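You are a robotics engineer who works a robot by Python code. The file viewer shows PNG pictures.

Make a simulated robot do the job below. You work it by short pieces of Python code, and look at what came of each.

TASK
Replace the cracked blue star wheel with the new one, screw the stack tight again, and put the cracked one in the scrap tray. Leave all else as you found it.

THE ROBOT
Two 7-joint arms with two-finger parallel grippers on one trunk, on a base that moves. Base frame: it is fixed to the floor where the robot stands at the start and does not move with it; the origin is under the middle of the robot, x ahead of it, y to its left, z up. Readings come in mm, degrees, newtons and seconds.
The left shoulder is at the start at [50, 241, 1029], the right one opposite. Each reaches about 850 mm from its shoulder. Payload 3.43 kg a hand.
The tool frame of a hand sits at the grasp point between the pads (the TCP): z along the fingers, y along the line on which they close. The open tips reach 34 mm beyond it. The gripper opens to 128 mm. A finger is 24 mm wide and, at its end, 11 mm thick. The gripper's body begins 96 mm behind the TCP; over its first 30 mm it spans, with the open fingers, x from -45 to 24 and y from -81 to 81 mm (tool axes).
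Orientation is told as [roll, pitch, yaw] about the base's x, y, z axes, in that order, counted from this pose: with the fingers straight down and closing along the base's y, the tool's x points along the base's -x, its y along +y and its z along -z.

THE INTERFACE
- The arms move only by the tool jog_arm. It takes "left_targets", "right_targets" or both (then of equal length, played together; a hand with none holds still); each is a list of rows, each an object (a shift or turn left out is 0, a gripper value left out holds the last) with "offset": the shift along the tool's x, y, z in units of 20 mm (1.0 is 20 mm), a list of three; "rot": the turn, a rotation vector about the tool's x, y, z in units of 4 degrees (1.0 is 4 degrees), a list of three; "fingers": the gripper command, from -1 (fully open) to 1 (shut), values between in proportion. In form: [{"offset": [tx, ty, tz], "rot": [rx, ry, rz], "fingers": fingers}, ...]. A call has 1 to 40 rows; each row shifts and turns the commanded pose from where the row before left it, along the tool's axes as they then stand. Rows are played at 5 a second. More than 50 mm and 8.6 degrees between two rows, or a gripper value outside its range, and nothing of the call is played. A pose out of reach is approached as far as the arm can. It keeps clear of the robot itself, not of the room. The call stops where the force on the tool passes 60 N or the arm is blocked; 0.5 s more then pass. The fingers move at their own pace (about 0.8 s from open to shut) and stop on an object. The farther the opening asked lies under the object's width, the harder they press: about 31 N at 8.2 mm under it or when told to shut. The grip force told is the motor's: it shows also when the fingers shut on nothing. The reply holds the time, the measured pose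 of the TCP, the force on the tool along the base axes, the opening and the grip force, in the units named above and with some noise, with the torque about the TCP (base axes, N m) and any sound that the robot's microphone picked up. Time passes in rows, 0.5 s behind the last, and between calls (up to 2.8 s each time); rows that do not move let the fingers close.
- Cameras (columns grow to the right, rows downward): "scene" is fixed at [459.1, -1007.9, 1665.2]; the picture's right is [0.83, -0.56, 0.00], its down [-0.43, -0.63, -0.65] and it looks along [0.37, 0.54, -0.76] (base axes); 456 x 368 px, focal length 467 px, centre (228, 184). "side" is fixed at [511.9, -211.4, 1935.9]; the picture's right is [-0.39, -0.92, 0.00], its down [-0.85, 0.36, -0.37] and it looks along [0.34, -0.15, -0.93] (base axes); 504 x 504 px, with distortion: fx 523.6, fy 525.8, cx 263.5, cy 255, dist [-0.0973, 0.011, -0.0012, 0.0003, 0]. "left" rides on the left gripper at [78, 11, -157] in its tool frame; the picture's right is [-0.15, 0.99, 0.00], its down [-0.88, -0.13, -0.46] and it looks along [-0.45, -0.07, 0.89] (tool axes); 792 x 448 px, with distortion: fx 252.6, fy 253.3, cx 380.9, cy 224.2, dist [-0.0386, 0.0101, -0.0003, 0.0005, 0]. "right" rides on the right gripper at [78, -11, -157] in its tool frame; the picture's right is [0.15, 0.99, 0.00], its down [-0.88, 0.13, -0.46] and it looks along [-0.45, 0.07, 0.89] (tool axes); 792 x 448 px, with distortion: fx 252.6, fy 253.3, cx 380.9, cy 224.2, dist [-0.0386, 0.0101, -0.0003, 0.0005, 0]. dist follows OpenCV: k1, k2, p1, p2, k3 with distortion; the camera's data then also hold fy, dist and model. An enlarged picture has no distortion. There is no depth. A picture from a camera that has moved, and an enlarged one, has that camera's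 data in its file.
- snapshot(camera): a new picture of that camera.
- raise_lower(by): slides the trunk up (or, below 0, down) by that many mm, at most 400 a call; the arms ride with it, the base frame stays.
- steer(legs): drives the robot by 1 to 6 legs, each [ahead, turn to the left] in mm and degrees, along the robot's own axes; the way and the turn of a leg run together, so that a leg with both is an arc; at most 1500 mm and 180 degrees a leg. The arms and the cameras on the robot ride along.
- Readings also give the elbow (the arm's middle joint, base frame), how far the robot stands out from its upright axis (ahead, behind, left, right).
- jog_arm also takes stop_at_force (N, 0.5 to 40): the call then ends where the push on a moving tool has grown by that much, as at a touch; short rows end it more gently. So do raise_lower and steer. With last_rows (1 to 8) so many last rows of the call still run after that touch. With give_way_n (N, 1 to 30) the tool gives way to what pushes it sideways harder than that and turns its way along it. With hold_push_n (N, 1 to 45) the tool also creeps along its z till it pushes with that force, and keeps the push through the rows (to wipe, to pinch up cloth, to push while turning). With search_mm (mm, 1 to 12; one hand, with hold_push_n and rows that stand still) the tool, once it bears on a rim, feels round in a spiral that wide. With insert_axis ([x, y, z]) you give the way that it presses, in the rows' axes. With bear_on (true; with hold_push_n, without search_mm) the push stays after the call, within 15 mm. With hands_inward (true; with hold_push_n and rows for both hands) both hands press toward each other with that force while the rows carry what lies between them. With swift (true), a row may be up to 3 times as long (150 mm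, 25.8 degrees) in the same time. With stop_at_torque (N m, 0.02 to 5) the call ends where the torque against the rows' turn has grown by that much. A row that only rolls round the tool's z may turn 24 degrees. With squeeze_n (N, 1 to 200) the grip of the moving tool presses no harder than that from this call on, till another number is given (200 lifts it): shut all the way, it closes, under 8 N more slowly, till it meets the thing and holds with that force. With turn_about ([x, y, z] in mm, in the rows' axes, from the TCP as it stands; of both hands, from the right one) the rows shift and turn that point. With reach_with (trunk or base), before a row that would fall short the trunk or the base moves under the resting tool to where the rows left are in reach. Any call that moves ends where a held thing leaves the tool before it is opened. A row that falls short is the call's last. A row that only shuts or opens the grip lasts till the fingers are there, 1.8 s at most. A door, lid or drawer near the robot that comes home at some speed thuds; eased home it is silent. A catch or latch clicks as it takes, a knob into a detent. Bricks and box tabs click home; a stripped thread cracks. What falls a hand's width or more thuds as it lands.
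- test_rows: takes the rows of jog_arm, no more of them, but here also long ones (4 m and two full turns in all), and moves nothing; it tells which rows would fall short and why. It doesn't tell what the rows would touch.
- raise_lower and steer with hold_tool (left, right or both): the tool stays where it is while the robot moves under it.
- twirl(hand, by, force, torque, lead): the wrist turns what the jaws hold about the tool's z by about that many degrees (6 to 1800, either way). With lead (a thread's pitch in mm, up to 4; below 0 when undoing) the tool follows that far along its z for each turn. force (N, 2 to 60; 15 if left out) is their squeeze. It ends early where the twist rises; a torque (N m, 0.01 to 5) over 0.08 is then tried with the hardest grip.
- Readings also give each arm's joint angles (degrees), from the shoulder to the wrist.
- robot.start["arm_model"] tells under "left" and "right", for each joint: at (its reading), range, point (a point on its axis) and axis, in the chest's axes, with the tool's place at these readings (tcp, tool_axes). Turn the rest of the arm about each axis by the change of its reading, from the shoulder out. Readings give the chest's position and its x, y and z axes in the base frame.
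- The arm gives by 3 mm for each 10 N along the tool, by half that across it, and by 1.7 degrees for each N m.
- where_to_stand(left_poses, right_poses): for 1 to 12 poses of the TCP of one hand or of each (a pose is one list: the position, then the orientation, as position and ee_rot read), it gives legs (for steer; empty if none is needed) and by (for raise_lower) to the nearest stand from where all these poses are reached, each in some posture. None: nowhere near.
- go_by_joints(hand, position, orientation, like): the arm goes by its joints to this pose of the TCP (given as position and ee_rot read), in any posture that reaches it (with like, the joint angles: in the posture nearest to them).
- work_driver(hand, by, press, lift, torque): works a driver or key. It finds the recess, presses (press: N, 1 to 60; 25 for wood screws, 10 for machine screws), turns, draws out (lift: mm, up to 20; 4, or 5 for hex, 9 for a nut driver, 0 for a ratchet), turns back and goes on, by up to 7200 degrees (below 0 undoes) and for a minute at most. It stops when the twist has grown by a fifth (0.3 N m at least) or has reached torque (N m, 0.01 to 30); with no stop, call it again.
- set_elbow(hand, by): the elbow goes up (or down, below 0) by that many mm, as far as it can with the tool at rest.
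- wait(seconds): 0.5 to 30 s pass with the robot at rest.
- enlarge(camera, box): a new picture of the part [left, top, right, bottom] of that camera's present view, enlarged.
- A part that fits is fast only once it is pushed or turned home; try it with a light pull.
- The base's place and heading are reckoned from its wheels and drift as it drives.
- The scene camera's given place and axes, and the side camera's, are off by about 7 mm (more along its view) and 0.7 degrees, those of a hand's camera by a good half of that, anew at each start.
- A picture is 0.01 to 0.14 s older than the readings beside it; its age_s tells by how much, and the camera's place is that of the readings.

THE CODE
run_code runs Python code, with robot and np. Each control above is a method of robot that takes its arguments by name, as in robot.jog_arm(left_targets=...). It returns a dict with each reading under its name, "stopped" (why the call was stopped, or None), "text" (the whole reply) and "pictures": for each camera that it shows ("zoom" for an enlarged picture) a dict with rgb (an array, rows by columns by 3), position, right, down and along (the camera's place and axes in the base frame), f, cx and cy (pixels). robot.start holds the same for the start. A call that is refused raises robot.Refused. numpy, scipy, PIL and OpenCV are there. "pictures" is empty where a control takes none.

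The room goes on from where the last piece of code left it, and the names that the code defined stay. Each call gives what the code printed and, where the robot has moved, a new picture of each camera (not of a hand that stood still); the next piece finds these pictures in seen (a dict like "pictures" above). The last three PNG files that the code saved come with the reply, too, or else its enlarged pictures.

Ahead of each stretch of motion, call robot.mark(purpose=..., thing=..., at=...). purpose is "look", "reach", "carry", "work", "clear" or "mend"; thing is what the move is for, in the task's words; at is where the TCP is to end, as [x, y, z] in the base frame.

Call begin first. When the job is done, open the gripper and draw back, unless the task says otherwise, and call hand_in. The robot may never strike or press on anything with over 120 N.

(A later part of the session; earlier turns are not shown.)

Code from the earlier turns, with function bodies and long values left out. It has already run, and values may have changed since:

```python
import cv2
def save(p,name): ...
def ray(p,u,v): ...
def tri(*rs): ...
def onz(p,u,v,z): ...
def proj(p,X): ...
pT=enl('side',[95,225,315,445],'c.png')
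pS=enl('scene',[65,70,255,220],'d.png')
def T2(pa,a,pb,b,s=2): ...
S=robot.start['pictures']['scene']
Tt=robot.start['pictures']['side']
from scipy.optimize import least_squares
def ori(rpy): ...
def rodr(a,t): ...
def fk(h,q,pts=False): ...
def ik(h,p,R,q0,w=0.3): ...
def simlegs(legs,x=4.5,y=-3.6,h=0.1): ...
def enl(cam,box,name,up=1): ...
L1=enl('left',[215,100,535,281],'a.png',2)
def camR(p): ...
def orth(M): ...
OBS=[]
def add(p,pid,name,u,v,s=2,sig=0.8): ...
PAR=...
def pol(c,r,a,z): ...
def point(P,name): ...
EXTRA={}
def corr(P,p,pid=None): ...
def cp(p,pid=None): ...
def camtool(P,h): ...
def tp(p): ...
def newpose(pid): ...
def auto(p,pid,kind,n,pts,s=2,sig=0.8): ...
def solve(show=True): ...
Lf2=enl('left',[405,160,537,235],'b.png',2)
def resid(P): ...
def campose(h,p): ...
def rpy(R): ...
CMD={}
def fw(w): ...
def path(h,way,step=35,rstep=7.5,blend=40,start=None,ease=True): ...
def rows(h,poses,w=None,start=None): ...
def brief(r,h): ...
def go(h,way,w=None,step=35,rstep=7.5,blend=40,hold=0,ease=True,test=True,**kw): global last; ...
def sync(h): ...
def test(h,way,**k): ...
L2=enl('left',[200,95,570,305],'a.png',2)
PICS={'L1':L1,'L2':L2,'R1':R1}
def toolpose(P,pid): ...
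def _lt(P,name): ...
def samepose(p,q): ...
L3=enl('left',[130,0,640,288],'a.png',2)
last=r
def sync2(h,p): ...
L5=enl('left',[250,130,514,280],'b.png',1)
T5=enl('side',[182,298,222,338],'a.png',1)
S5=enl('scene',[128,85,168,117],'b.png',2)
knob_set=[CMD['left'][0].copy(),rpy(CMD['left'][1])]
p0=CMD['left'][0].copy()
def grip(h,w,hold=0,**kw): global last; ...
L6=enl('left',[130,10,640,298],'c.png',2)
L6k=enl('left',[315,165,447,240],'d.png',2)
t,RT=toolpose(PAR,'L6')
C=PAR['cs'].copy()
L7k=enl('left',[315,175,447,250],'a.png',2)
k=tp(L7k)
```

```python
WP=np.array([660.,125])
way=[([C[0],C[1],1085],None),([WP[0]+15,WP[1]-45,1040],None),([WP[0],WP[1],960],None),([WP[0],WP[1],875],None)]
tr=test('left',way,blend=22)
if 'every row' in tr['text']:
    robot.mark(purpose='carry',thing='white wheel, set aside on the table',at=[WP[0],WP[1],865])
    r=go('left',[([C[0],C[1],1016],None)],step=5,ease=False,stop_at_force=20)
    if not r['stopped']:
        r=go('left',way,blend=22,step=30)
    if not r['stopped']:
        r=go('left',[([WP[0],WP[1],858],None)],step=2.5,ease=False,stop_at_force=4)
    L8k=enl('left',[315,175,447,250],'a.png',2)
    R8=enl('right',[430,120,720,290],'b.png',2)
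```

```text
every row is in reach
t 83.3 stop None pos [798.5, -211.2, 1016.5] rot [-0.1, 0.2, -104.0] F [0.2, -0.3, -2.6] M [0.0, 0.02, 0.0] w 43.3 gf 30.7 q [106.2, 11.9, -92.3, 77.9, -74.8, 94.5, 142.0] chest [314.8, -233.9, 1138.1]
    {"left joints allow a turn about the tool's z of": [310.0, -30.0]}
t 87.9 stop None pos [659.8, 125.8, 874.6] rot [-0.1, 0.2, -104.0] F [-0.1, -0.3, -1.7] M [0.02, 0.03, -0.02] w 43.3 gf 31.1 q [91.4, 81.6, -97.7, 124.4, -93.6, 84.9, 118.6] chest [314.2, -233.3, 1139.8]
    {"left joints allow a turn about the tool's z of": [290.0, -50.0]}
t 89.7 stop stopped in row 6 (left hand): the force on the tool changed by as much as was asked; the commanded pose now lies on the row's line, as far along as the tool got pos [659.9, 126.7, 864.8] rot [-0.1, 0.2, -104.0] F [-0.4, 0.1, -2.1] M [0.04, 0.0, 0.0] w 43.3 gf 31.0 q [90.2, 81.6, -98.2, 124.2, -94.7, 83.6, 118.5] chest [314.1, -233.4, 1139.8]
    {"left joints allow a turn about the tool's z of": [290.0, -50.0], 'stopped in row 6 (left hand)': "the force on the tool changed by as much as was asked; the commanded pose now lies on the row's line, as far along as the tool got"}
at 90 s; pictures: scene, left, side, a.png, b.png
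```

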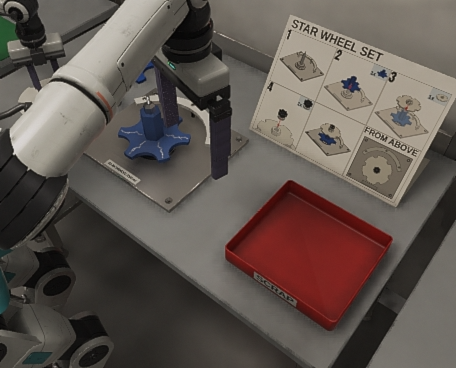

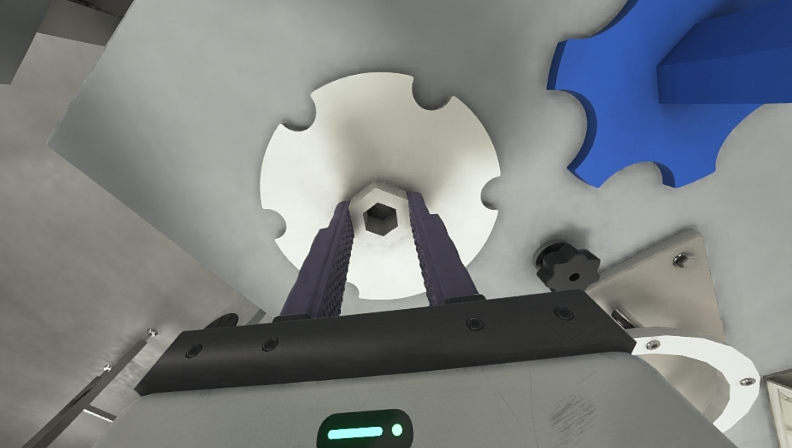

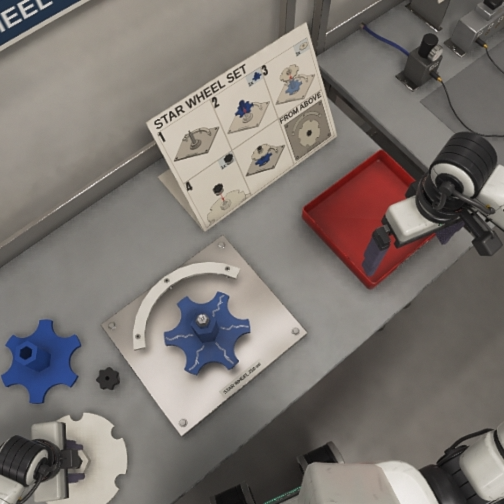

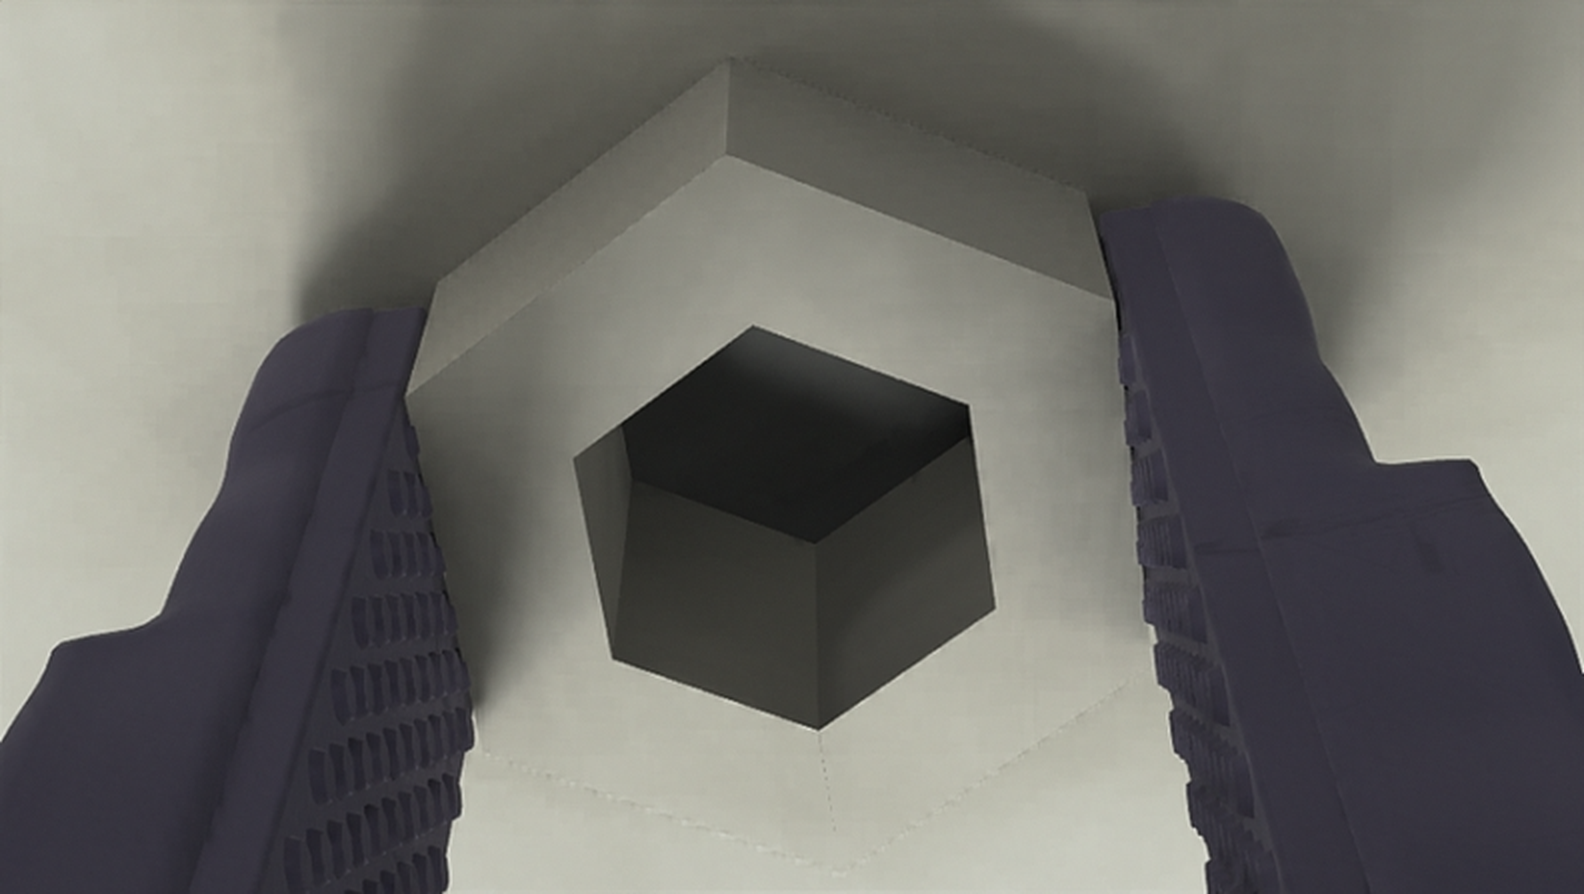

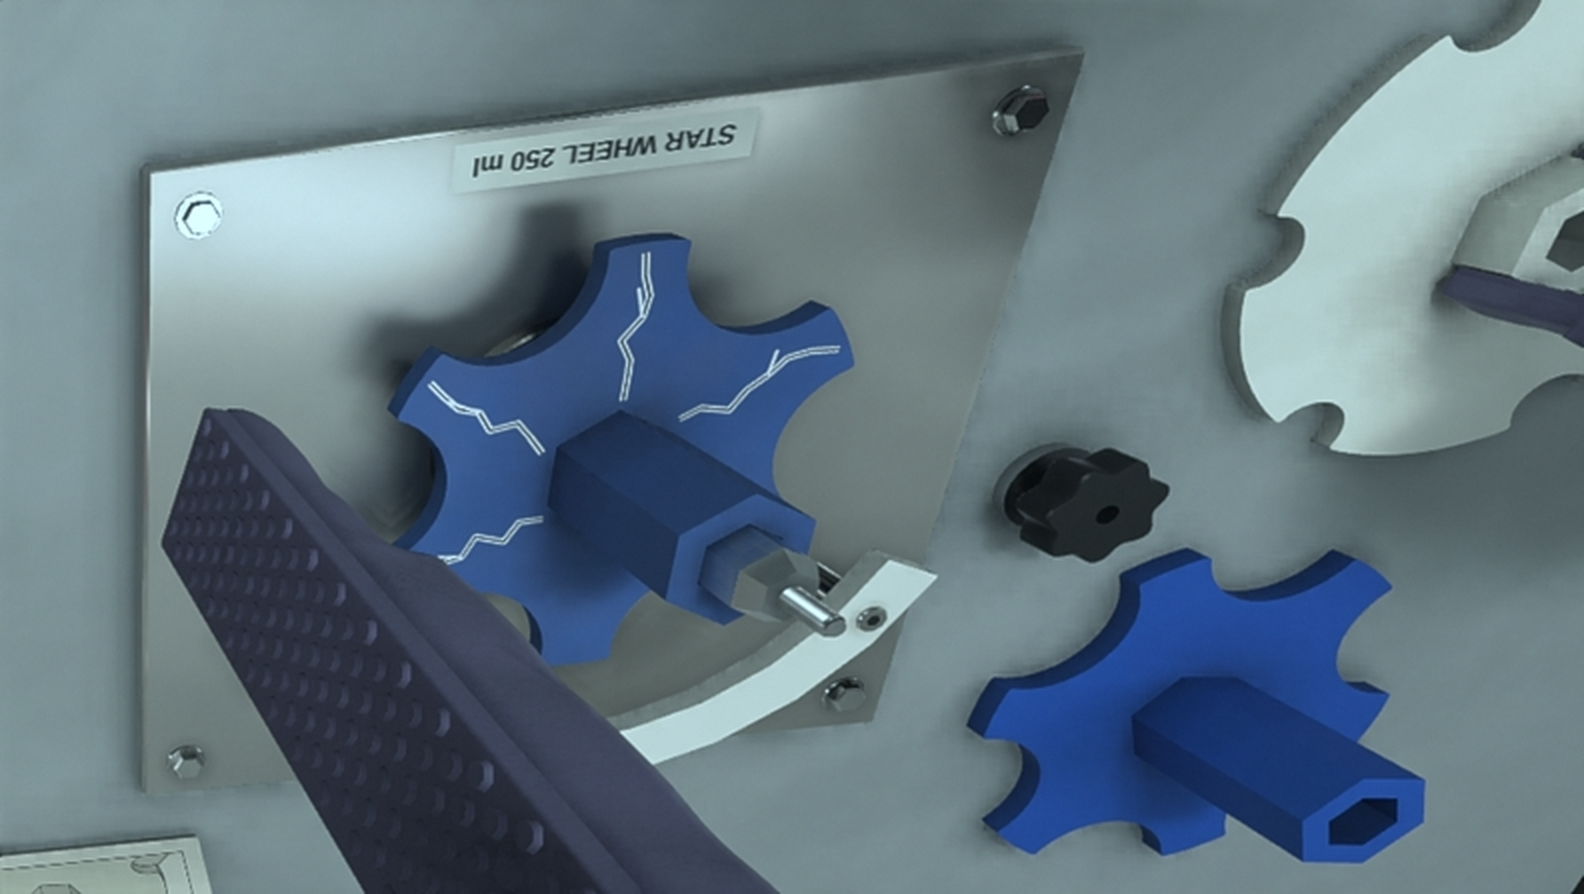

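```python
sync2('left',L8k); white_set=[CMD['left'][0].copy(),rpy(CMD['left'][1])]; print(white_set)
sync2('right',R8); print(CMD['right'][0],rpy(CMD['right'][1]))
for yw in (16,-44,-104):
    print(yw); tr=test('right',[([C[0],C[1],1070],[0,0,yw]),([C[0],C[1],942],None)])
ch=np.array(last['chest position']); Rc=np.array(last['chest axes']).T
Sc=dict(S);Sc['cam']='scene';Tc=dict(Tt);Tc['cam']='side'
TP=np.array([T2(cp(Sc),a,cp(Tc),b,1)[0] for a,b in [((225,247),(372,287)),((291,179),(303,210)),((393,236),(381,150)),((334,323),(451,219))]]); print(TP,TP.mean(0))
for yw in (16,-44,-104):
  for p in ([C[0],C[1],1070],[C[0],C[1],942],[905,-665,1050],[905,-665,906]):
    q,e=ik('right',Rc.T@(np.array(p)-ch),Rc.T@ori([0,0,yw]),np.array([90,20,-70,80,-80,100,-60.]),w=1); print(yw,p,q,round(e,2))
Rt8=enl('right',[190,140,450,287],'a.png',2)
```

```text
[array([660.5, 126.3, 864.9]), array([  -0.1,    0.2, -104. ])]
[ 718.8 -554.  1180.4] [ 0.1 -0.1  0.3]
16
right hand would fall short: row 6, 7, 8, 9, 10, 11, 12 (row 6: joint 2 at its end (1 is at the shoulder); short by 9.0 mm and 1.0 degrees; another posture of the arm reaches the last pose; with reach_with the robot looks for a place from which the rows are in reach)
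-44
right hand would fall short: row 6, 7, 8, 9, 10, 11, 12 (row 6: joint 2 at its end (1 is at the shoulder); short by 9.0 mm and 1.0 degrees; another posture of the arm reaches the last pose; with reach_with the robot looks for a place from which the rows are in reach)
-104
right hand would fall short: row 8, 9, 10, 11, 12, 13, 14 (row 8: joint 2 at its end (1 is at the shoulder); short by 19.0 mm and 5.0 degrees; another posture of the arm reaches the last pose; with reach_with the robot looks for a place from which the rows are in reach)
[[ 755.9 -574.9  858.5]
 [ 981.6 -514.3  864.3]
 [1051.8 -756.1  865.9]
 [ 826.7 -822.   856.8]] [ 904.  -666.8  861.4]
16 [np.float64(799.5399408126243), np.float64(-210.45250883501575), 1070] [ 116.4    2.5  -99.    65.6  -62.9   94.2 -133.7] 0.01
16 [np.float64(799.5399408126243), np.float64(-210.45250883501575), 942] [ 101.7    5.2  -99.7   74.6  -76.4   84.9 -127.8] 0.0
16 [905, -665, 1050] [ 107.1   48.4  -92.7   63.7  -90.    99.4 -172. ] 48.01
16 [905, -665, 906] [  96.3   50.  -101.2   67.   -90.    82.6 -172. ] 38.32
-44 [np.float64(799.5399408126243), np.float64(-210.45250883501575), 1070] [ 118.1    2.2 -101.9   65.6  -60.2   92.6  -74.6] 0.0
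-44 [np.float64(799.5399408126243), np.float64(-210.45250883501575), 942] [ 102.8    5.  -101.2   74.6  -75.    83.9  -68.1] 0.0
-44 [905, -665, 1050] [ 109.8   37.1 -104.    37.5  -79.   101.4 -136.2] 0.01
-44 [905, -665, 906] [  93.1   43.6  -96.7   48.7  -85.3   88.1 -130.8] 0.0
-104 [np.float64(799.5399408126243), np.float64(-210.45250883501575), 1070] [ 118.2    2.2 -102.1   65.6  -60.    92.5  -14.6] 0.0
-104 [np.float64(799.5399408126243), np.float64(-210.45250883501575), 942] [ 102.8    5.  -101.3   74.6  -74.9   83.8   -8.1] 0.0
-104 [905, -665, 1050] [ 110.2   37.  -105.    37.4  -78.2  101.1  -76.2] 0.01
-104 [905, -665, 906] [ 93.4  43.6 -97.3  48.7 -84.9  87.9 -70.8] 0.0
at 90 s; pictures: scene, side, a.png
```

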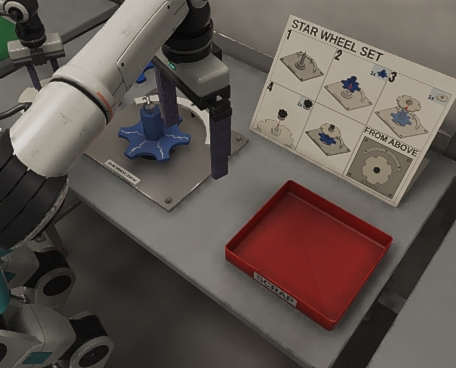

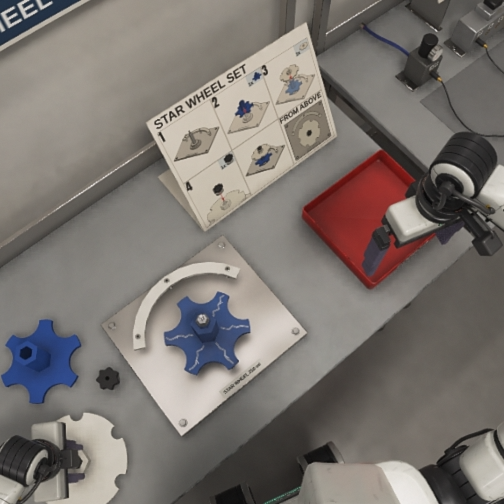

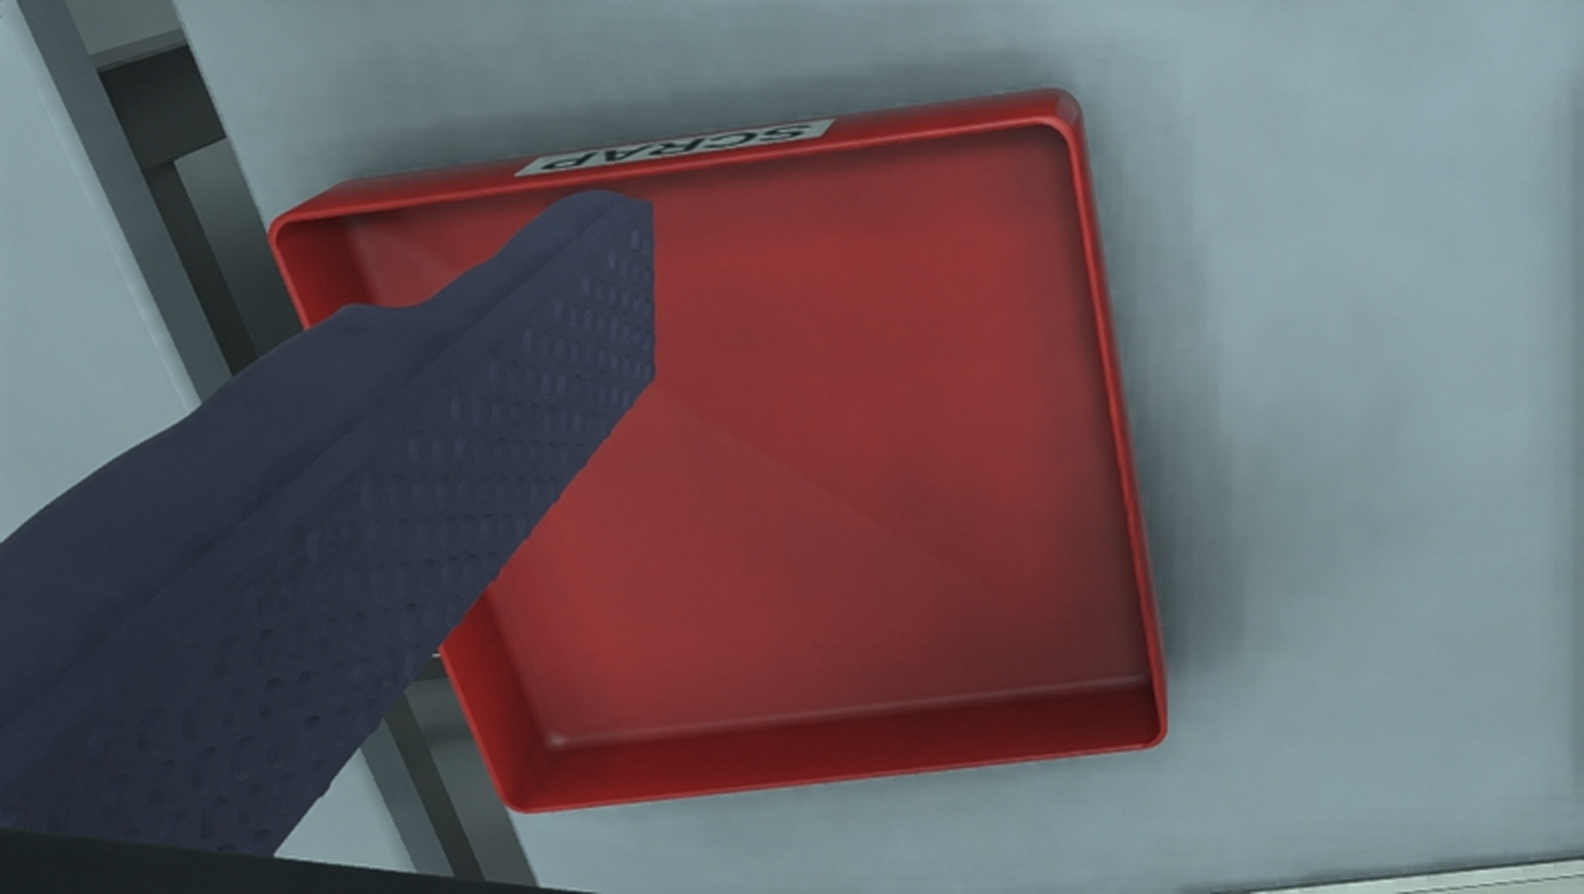

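```python
k=cp(Rt8); TP2=np.array([onz(k,u/2,v/2,861) for u,v in [(265,222),(1075,113),(1168,745),(512,815)]]); print(TP2,TP2.mean(0))
p0=CMD['left'][0].copy(); N_=PAR['n'].copy(); yn=PAR['thn'][0]-120
robot.mark(purpose='clear',thing='white wheel',at=p0.tolist())
r=grip('left',64)
robot.mark(purpose='reach',thing='new blue star wheel',at=[N_[0],N_[1],902])
r=go('left',[([p0[0],p0[1],975],[0,0,-102]),([N_[0],N_[1],985],[0,0,yn]),([N_[0],N_[1],945],[0,0,yn])],blend=22,step=35)
L9k=enl('left',[315,155,447,230],'a.png',2); l9=last
robot.mark(purpose='reach',thing='cracked blue star wheel',at=[C[0],C[1],942])
r=robot.go_by_joints(hand='right',position=[C[0],C[1],1090],orientation=[0,0,-44],like=[118,2,-99,64,-60,95,-75]); last=r; brief(r,'right')
R9=enl('right',[200,60,570,270],'b.png',2)
R9k=enl('right',[315,140,447,215],'c.png',2)
```

```text
[[ 826.3 -826.   861. ]
 [ 753.9 -576.2  861. ]
 [ 984.7 -512.2  861. ]
 [1055.7 -760.   861. ]] [ 905.2 -668.6  861. ]
t 90.4 stop None pos [659.9, 126.7, 864.8] rot [-0.1, 0.2, -104.0] F [-0.1, 0.0, -0.1] M [-0.01, 0.0, 0.02] w 63.5 gf 0.0 q [90.1, 81.6, -98.1, 124.2, -94.7, 83.5, 118.5] chest [314.0, -233.4, 1139.8]
    {'left_mean force': [0.23, 0.13, -0.47], 'right_mean force': [-0.04, -0.43, -0.06], "left joints allow a turn about the tool's z of": [290.0, -50.0]}
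t 93.5 stop None pos [889.4, 142.6, 946.3] rot [0.2, 0.1, -82.2] F [0.2, -0.4, 0.4] M [0.03, 0.0, 0.01] w 63.5 gf 0.1 q [95.2, 44.3, -91.0, 61.6, -88.1, 93.9, 114.9] chest [314.0, -233.5, 1139.4]
    {"left joints allow a turn about the tool's z of": [280.0, -50.0]}
t 99.0 stop None pos [799.8, -210.1, 1089.6] rot [0.1, 0.1, -44.1] F [0.3, 0.1, 0.2] M [0.01, -0.02, -0.01] w 128.1 gf 0.1 q [117.7, 2.0, -97.7, 63.3, -62.2, 96.6, -74.3] chest [314.1, -233.4, 1139.5]
at 99 s; pictures: scene, right, left, side, a.png, b.png, c.png
```

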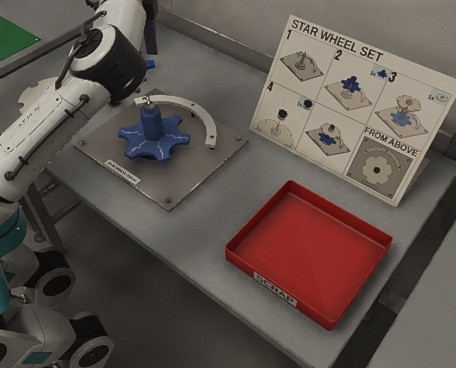

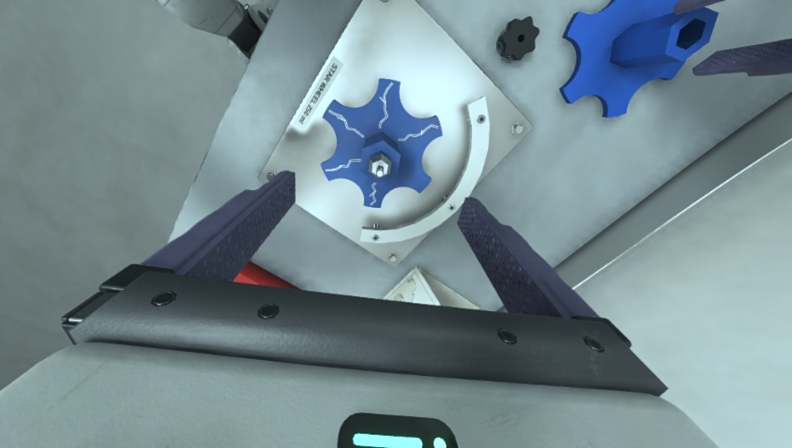

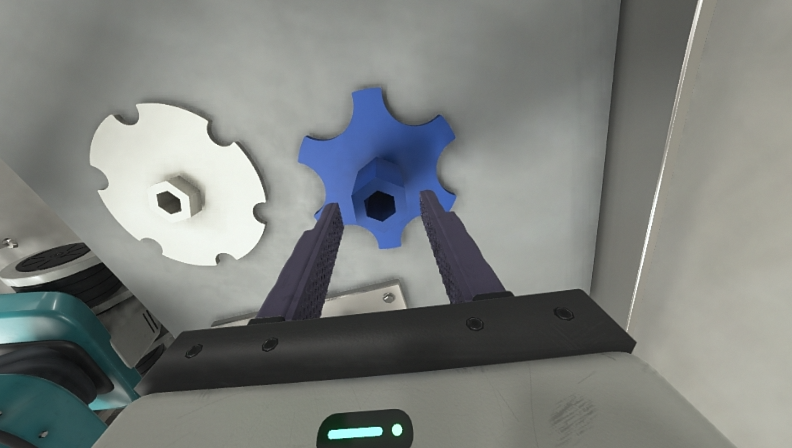

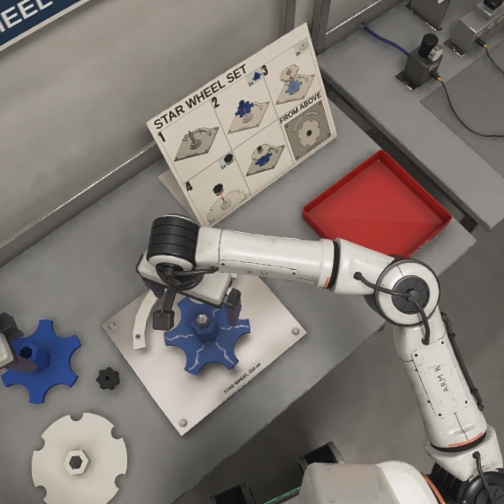

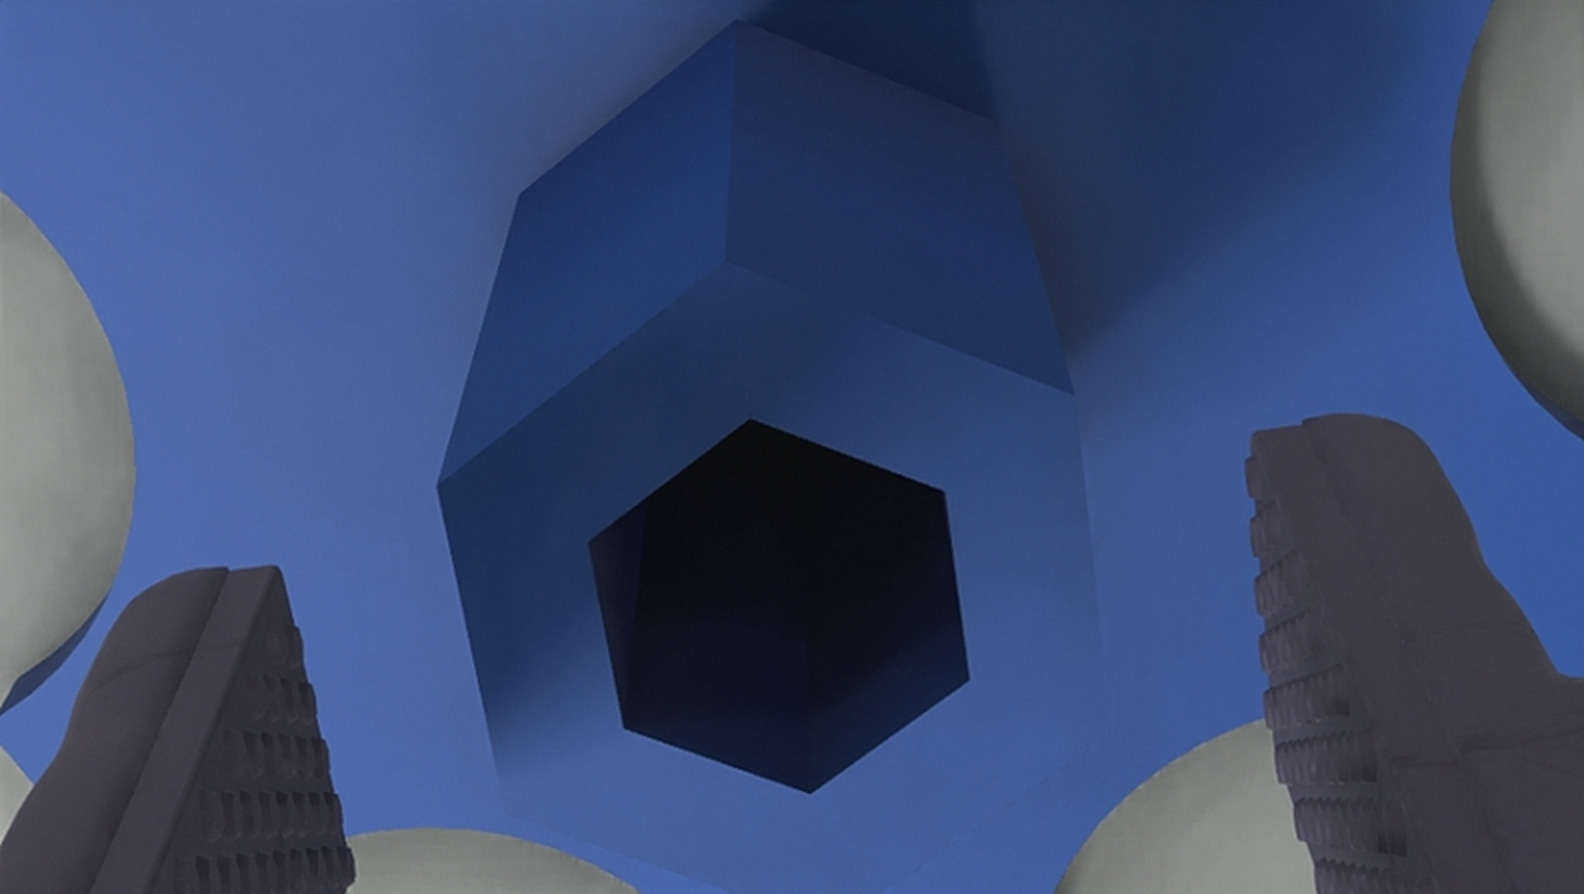

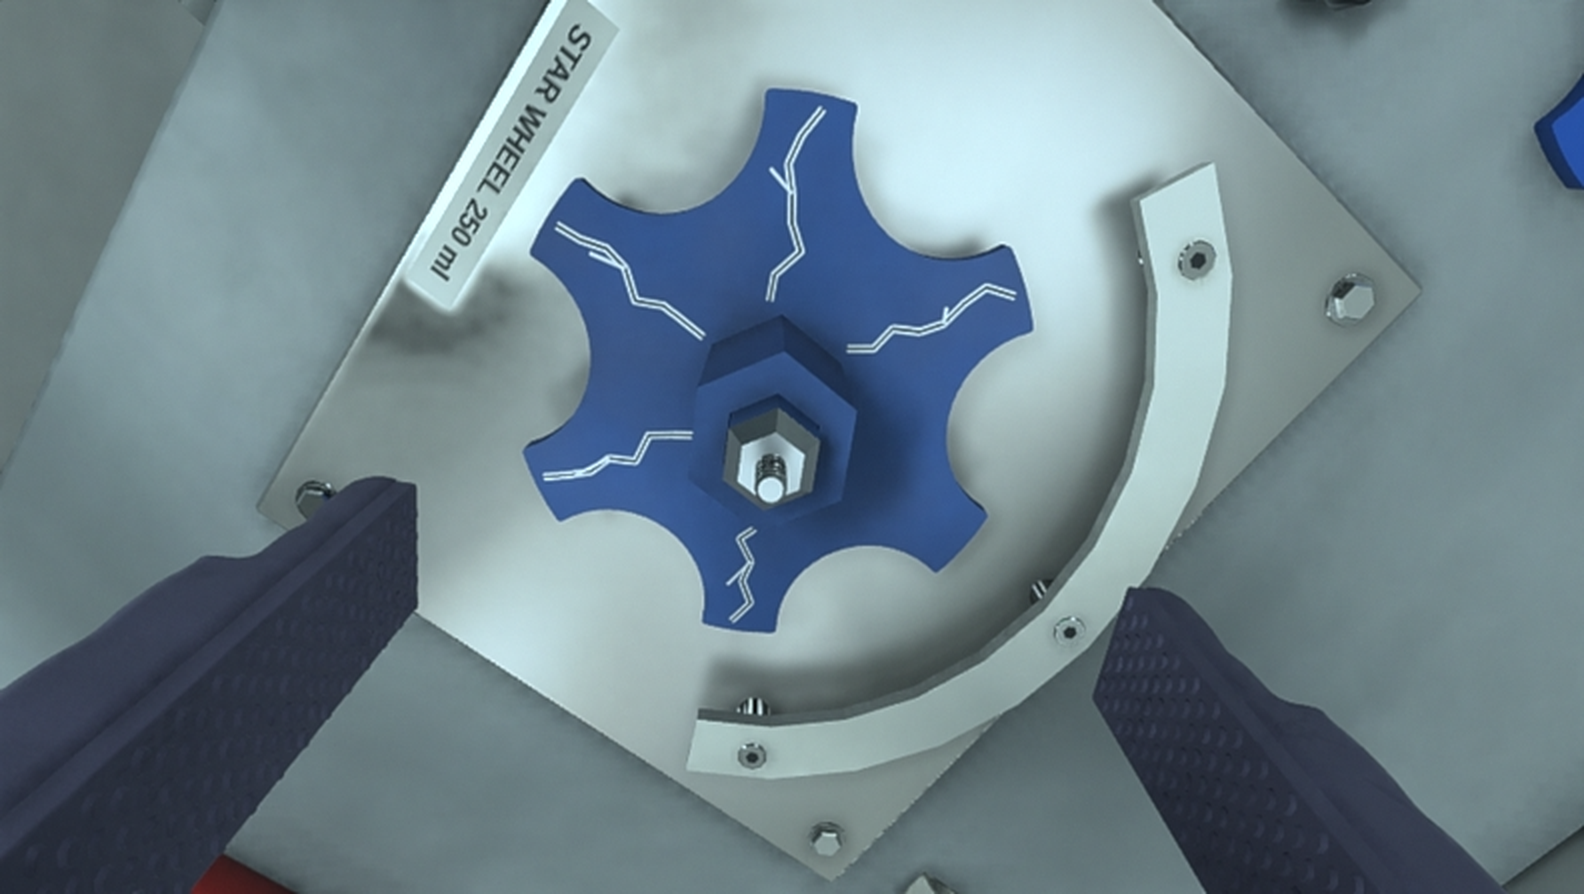

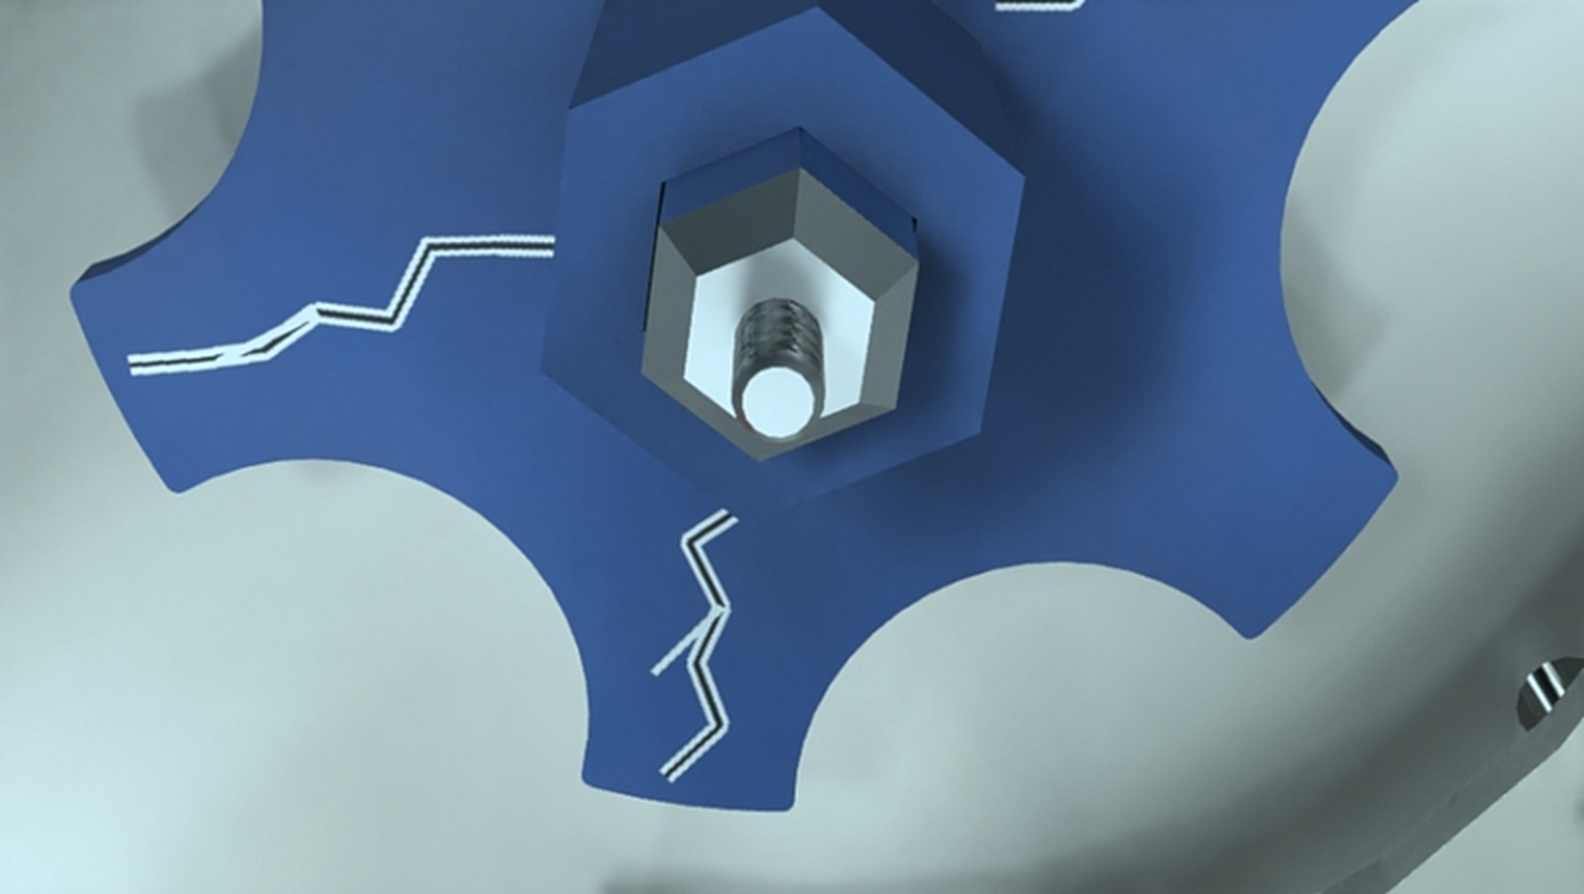

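```python
newpose('R9');newpose('L9');PICS['R9']=R9;PICS['L9']=L9k
add(R9,'R9',('free','g2'),1197,260);add(R9,'R9',('free','g1'),1070,632);add(R9,'R9',('free','g0'),752,757)
add(R9,'R9',('bolt','FL'),1357,301);add(R9,'R9',('bolt','FR'),827,843)
add(R9k,'R9',('stud',),778,402)
auto(R9k,'R9','sh',6,[(794,238),(874,301),(862,403),(684,378),(696,276)])
auto(L9k,'L9','ni',6,[(751,418),(945,491),(969,679),(810,794),(624,728),(589,541)])
auto(L9k,'L9','no',6,[(727,260),(1074,394),(438,486)])
auto(L9k,'L9','nb',6,[(736,19),(519,195),(1000,123)])
solve(False)
for k_ in ('cs','sh','n','thn','zn','znd','cam_left','cam_right'): print(k_,np.round(PAR[k_],2).tolist())
for pid,h in (('R9','right'),('L9','left')):
    t,RT=toolpose(PAR,pid); print(h,'tool',t,np.round(rpy(RT),2).tolist(),'cam',campose(h,PICS[pid])[0]); CMD[h]=[t.copy(),RT.copy()]
C=PAR['cs'].copy()
if np.linalg.norm(CMD['right'][0][:2]-C)<3:
    r=go('right',[([C[0],C[1],1040],[0,0,-44]),([C[0],C[1],942],None)],w=64,step=30,blend=10)
    R10k=enl('right',[315,195,447,270],'a.png',2)
    k=tp(R10k); print('expected hub corners',proj(k,[pol((0,0),25.32,60*i,942-946.7) for i in range(6)]+[[0,0,942-990.65]])*2)
```

```text
rms 0.6649816878911565
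 bad right R1 ('bolt', 'NL') [-0.1  2.8]
 bad scene None ('w', 8) [-0.8 -2.7]
 bad left L6 ('w', 11) [-0.  -2.6]
cs [799.24, -210.57]
sh [9.32, 970.59, 16.18]
n [891.26, 143.29]
thn [38.01]
zn [906.64]
znd [831.43]
cam_left [-0.3, -5.1, 1.0, 0.19, 0.24, -0.05]
cam_right [0.34, 1.54, 10.97, -0.26, 0.03, 0.1]
right tool [ 800.5 -211.5 1089.4] [0.1, 0.15, -44.14] cam [ 799.2 -211.5 1088.6]
left tool [891.4 142.2 946.7] [0.17, 0.05, -82.17] cam [891.4 142.  946.4]
t 101.0 stop None pos [798.8, -209.7, 942.8] rot [0.1, 0.0, -43.7] F [0.5, -0.7, 0.2] M [-0.01, 0.03, 0.04] w 63.8 gf 0.1 q [106.1, 4.3, -106.0, 75.0, -70.5, 80.6, -69.1] chest [314.1, -233.5, 1139.4]
    {"right joints allow a turn about the tool's z of": [260.0, -100.0]}
expected hub corners [[ 851.9 -133.4]
 [1231.6  157.1]
 [1135.6  569.1]
 [ 715.6  709. ]
 [ 349.7  470.7]
 [ 388.4   43.3]
 [ 776.4  809.2]]
at 101 s; pictures: scene, right, side, a.png
```

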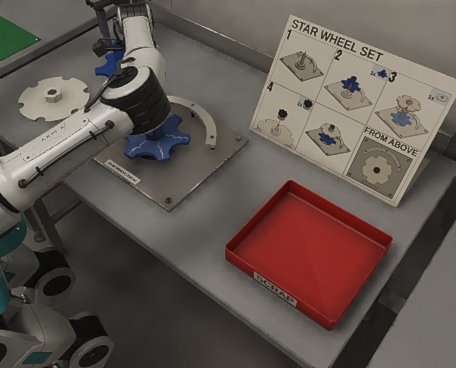

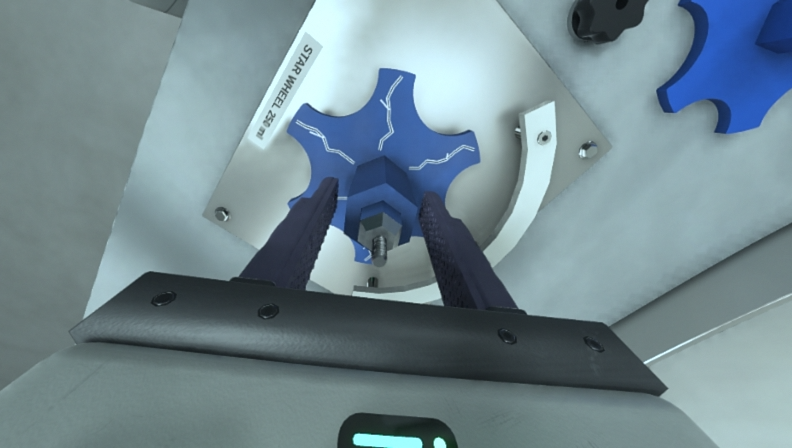

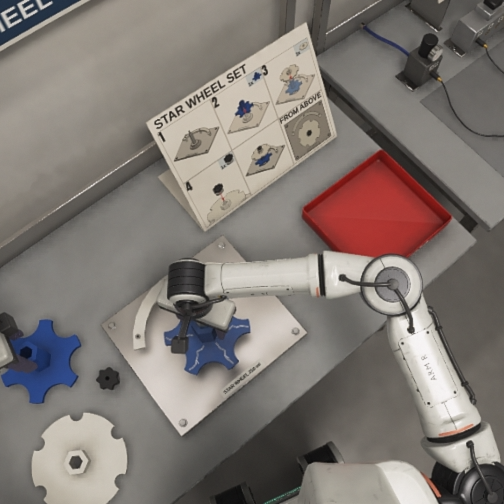

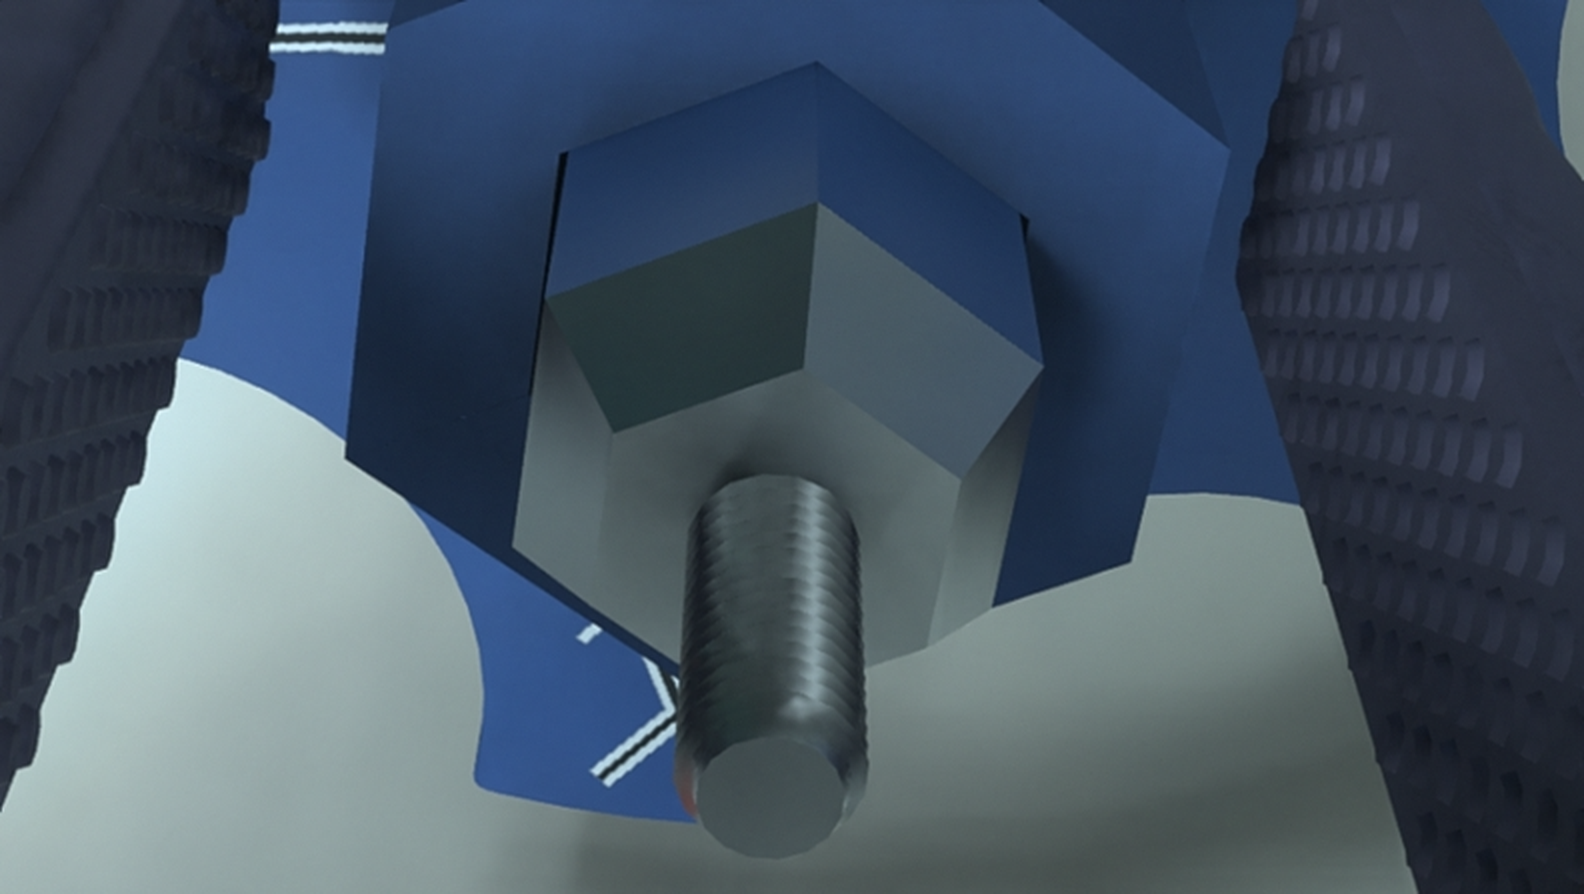

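```python
r=grip('right',0,hold=2)
TR=np.array([903.,-665])
way=[([C[0],C[1],1118],None),([TR[0]-8,TR[1]+40,1040],[0,0,-50]),([TR[0],TR[1],985],[0,0,-50]),([TR[0],TR[1],918],None)]
tr=test('right',way,blend=22)
if 'every row' in tr['text'] and 40<r['right_grip_width']<46:
    robot.mark(purpose='carry',thing='cracked blue star wheel to the scrap tray',at=[TR[0],TR[1],906])
    r=go('right',[([C[0],C[1],1046],None)],step=5,ease=False,stop_at_force=20)
    if not r['stopped']:
        r=go('right',way,blend=22,step=32)
    if not r['stopped']:
        r=go('right',[([TR[0],TR[1],896],None)],step=2.5,ease=False,stop_at_force=4)
    S11=enl('scene',[115,85,205,165],'a.png',2)
```

```text
t 102.1 stop None pos [798.8, -209.5, 943.1] rot [0.1, -0.1, -43.7] F [-0.1, -0.1, -0.9] M [-0.02, 0.05, 0.01] w 43.3 gf 31.3 q [106.2, 4.3, -105.9, 75.1, -70.5, 80.5, -69.1] chest [314.0, -233.4, 1139.4]
    {'left_mean force': [0.02, 0.09, 0.16], 'right_mean force': [-0.23, 0.4, 0.14], "right joints allow a turn about the tool's z of": [260.0, -100.0]}
every row is in reach
t 106.7 stop None pos [797.8, -210.7, 1047.4] rot [0.1, 0.0, -43.7] F [-0.1, 0.9, -1.7] M [-0.04, 0.02, -0.03] w 43.3 gf 31.0 q [114.3, 3.4, -99.2, 68.5, -64.8, 92.0, -72.4] chest [314.2, -233.4, 1139.4]
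    {"right joints allow a turn about the tool's z of": [270.0, -100.0]}
t 111.6 stop None pos [904.2, -665.1, 920.6] rot [-0.1, 0.0, -49.7] F [0.3, -0.4, -2.8] M [0.02, -0.01, -0.01] w 43.3 gf 31.3 q [99.6, 43.3, -108.1, 49.8, -77.4, 85.9, -125.1] chest [315.3, -233.1, 1141.0]
    {"right joints allow a turn about the tool's z of": [300.0, -40.0]}
t 113.8 stop stopped in row 9 (right hand): the force on the tool changed by as much as was asked; the commanded pose now lies on the row's line, as far along as the tool got pos [904.0, -664.1, 905.5] rot [-0.1, 0.0, -49.7] F [0.2, -0.2, -1.5] M [0.04, -0.05, 0.02] w 43.3 gf 30.6 q [98.1, 43.6, -108.0, 50.2, -77.6, 84.4, -124.8] chest [315.4, -233.1, 1140.9]
    {"right joints allow a turn about the tool's z of": [300.0, -40.0], 'stopped in row 9 (right hand)': "the force on the tool changed by as much as was asked; the commanded pose now lies on the row's line, as far along as the tool got"}
at 114 s; pictures: scene, right, side, a.png
```

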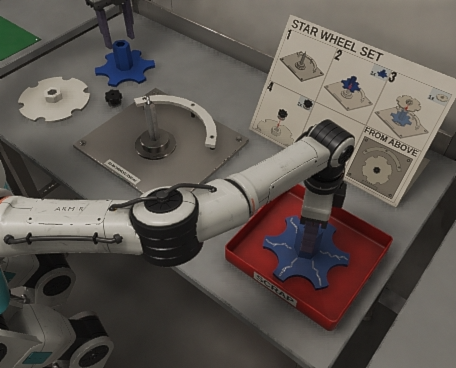

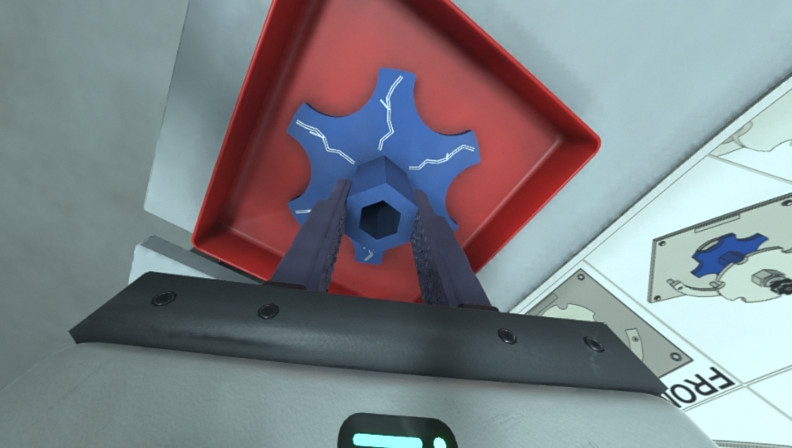

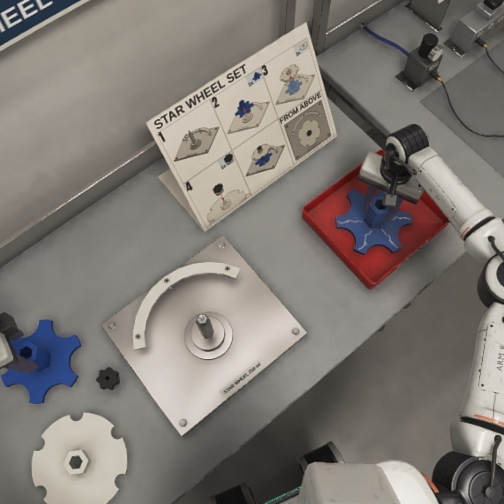

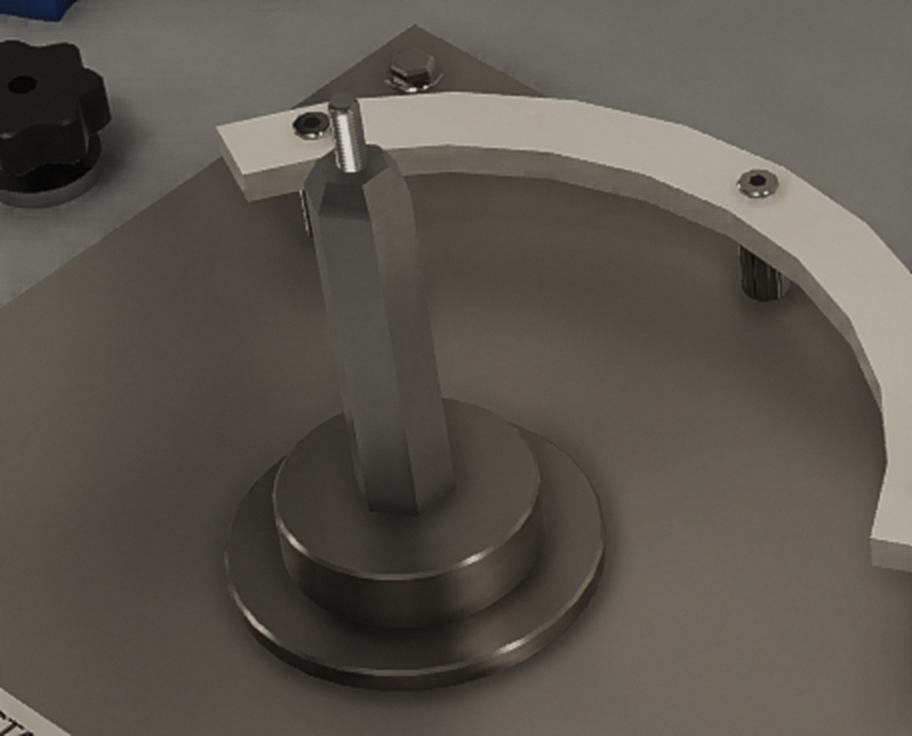

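```python
p0=CMD['right'][0].copy()
robot.mark(purpose='clear',thing='cracked blue star wheel in the scrap tray',at=[840,-690,1010])
r=grip('right',70)
r=go('right',[([p0[0],p0[1],995],None),([840,-690,1010],None)],w=128,blend=20,step=32)
print(last['left_position'],last['left_ee_rot'])
def hexfit(p,thr,ch=2,z=None,r=14.34,seed=None):
    """dark hex bore -> pose in tool frame"""
    g=cv2.GaussianBlur(p['rgb'][:,:,ch].astype(np.float32),(0,0),1.0); m=(g<thr).astype(np.uint8)
    m=cv2.morphologyEx(m,cv2.MORPH_OPEN,np.ones((3,3),np.uint8))
    n,lab=cv2.connectedComponents(m); k=tp(p)
    u,v=proj(k,[[0,0,z]])[0] if seed is None else seed
    mm=(lab==lab[int(v),int(u)]).astype(np.uint8)
    c=max(cv2.findContours(mm,cv2.RETR_EXTERNAL,cv2.CHAIN_APPROX_NONE)[0],key=len)[:,0].astype(float)+.5
    D=np.array([ray(k,*q)[1] for q in c]); o=k['position']
    def f(x):
        P=(o+D*((z-o[2])/D[:,2:]))[:,:2]-x[:2]; a=np.radians(x[2]+30+60*np.arange(6))
        return (P@np.stack([np.cos(a),np.sin(a)])).max(1)-x[3]*np.cos(np.pi/6)
    s=least_squares(f,[0,0,0,r],loss='soft_l1',f_scale=.1); return np.round(s.x,2).tolist(),round(float(np.median(abs(s.fun))),3)
print(hexfit(L9k,55,z=40.0))
L11k=enl('left',[315,155,447,230],'a.png',1)
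print(hexfit(L11k,55,z=40.0),campose('left',L11k)[0])
```

```text
t 114.3 stop None pos [904.1, -664.1, 905.6] rot [0.0, 0.0, -49.7] F [0.6, 0.1, 0.1] M [0.04, 0.03, -0.01] w 69.4 gf 0.0 q [98.0, 43.6, -107.9, 50.1, -77.6, 84.3, -124.9] chest [315.3, -233.0, 1141.0]
    {'left_mean force': [-0.09, 0.26, -0.22], 'right_mean force': [0.13, -0.1, -0.94], "right joints allow a turn about the tool's z of": [300.0, -40.0]}
t 116.2 stop None pos [838.8, -689.4, 1009.3] rot [0.0, -0.1, -49.7] F [0.2, 0.2, 0.1] M [0.0, 0.0, 0.03] w 127.4 gf 0.1 q [112.1, 56.8, -105.9, 67.6, -80.1, 97.0, -120.2] chest [315.3, -233.1, 1141.0]
    {"right joints allow a turn about the tool's z of": [290.0, -50.0]}
[889.5, 142.5, 946.2] [0.2, 0.0, -82.2]
([1.32, -0.24, -0.1, 14.0], 0.07)
([1.35, -0.26, -0.26, 14.07], 0.055) [891.5 141.9 946.3]
at 116 s; pictures: scene, right, side, a.png
```

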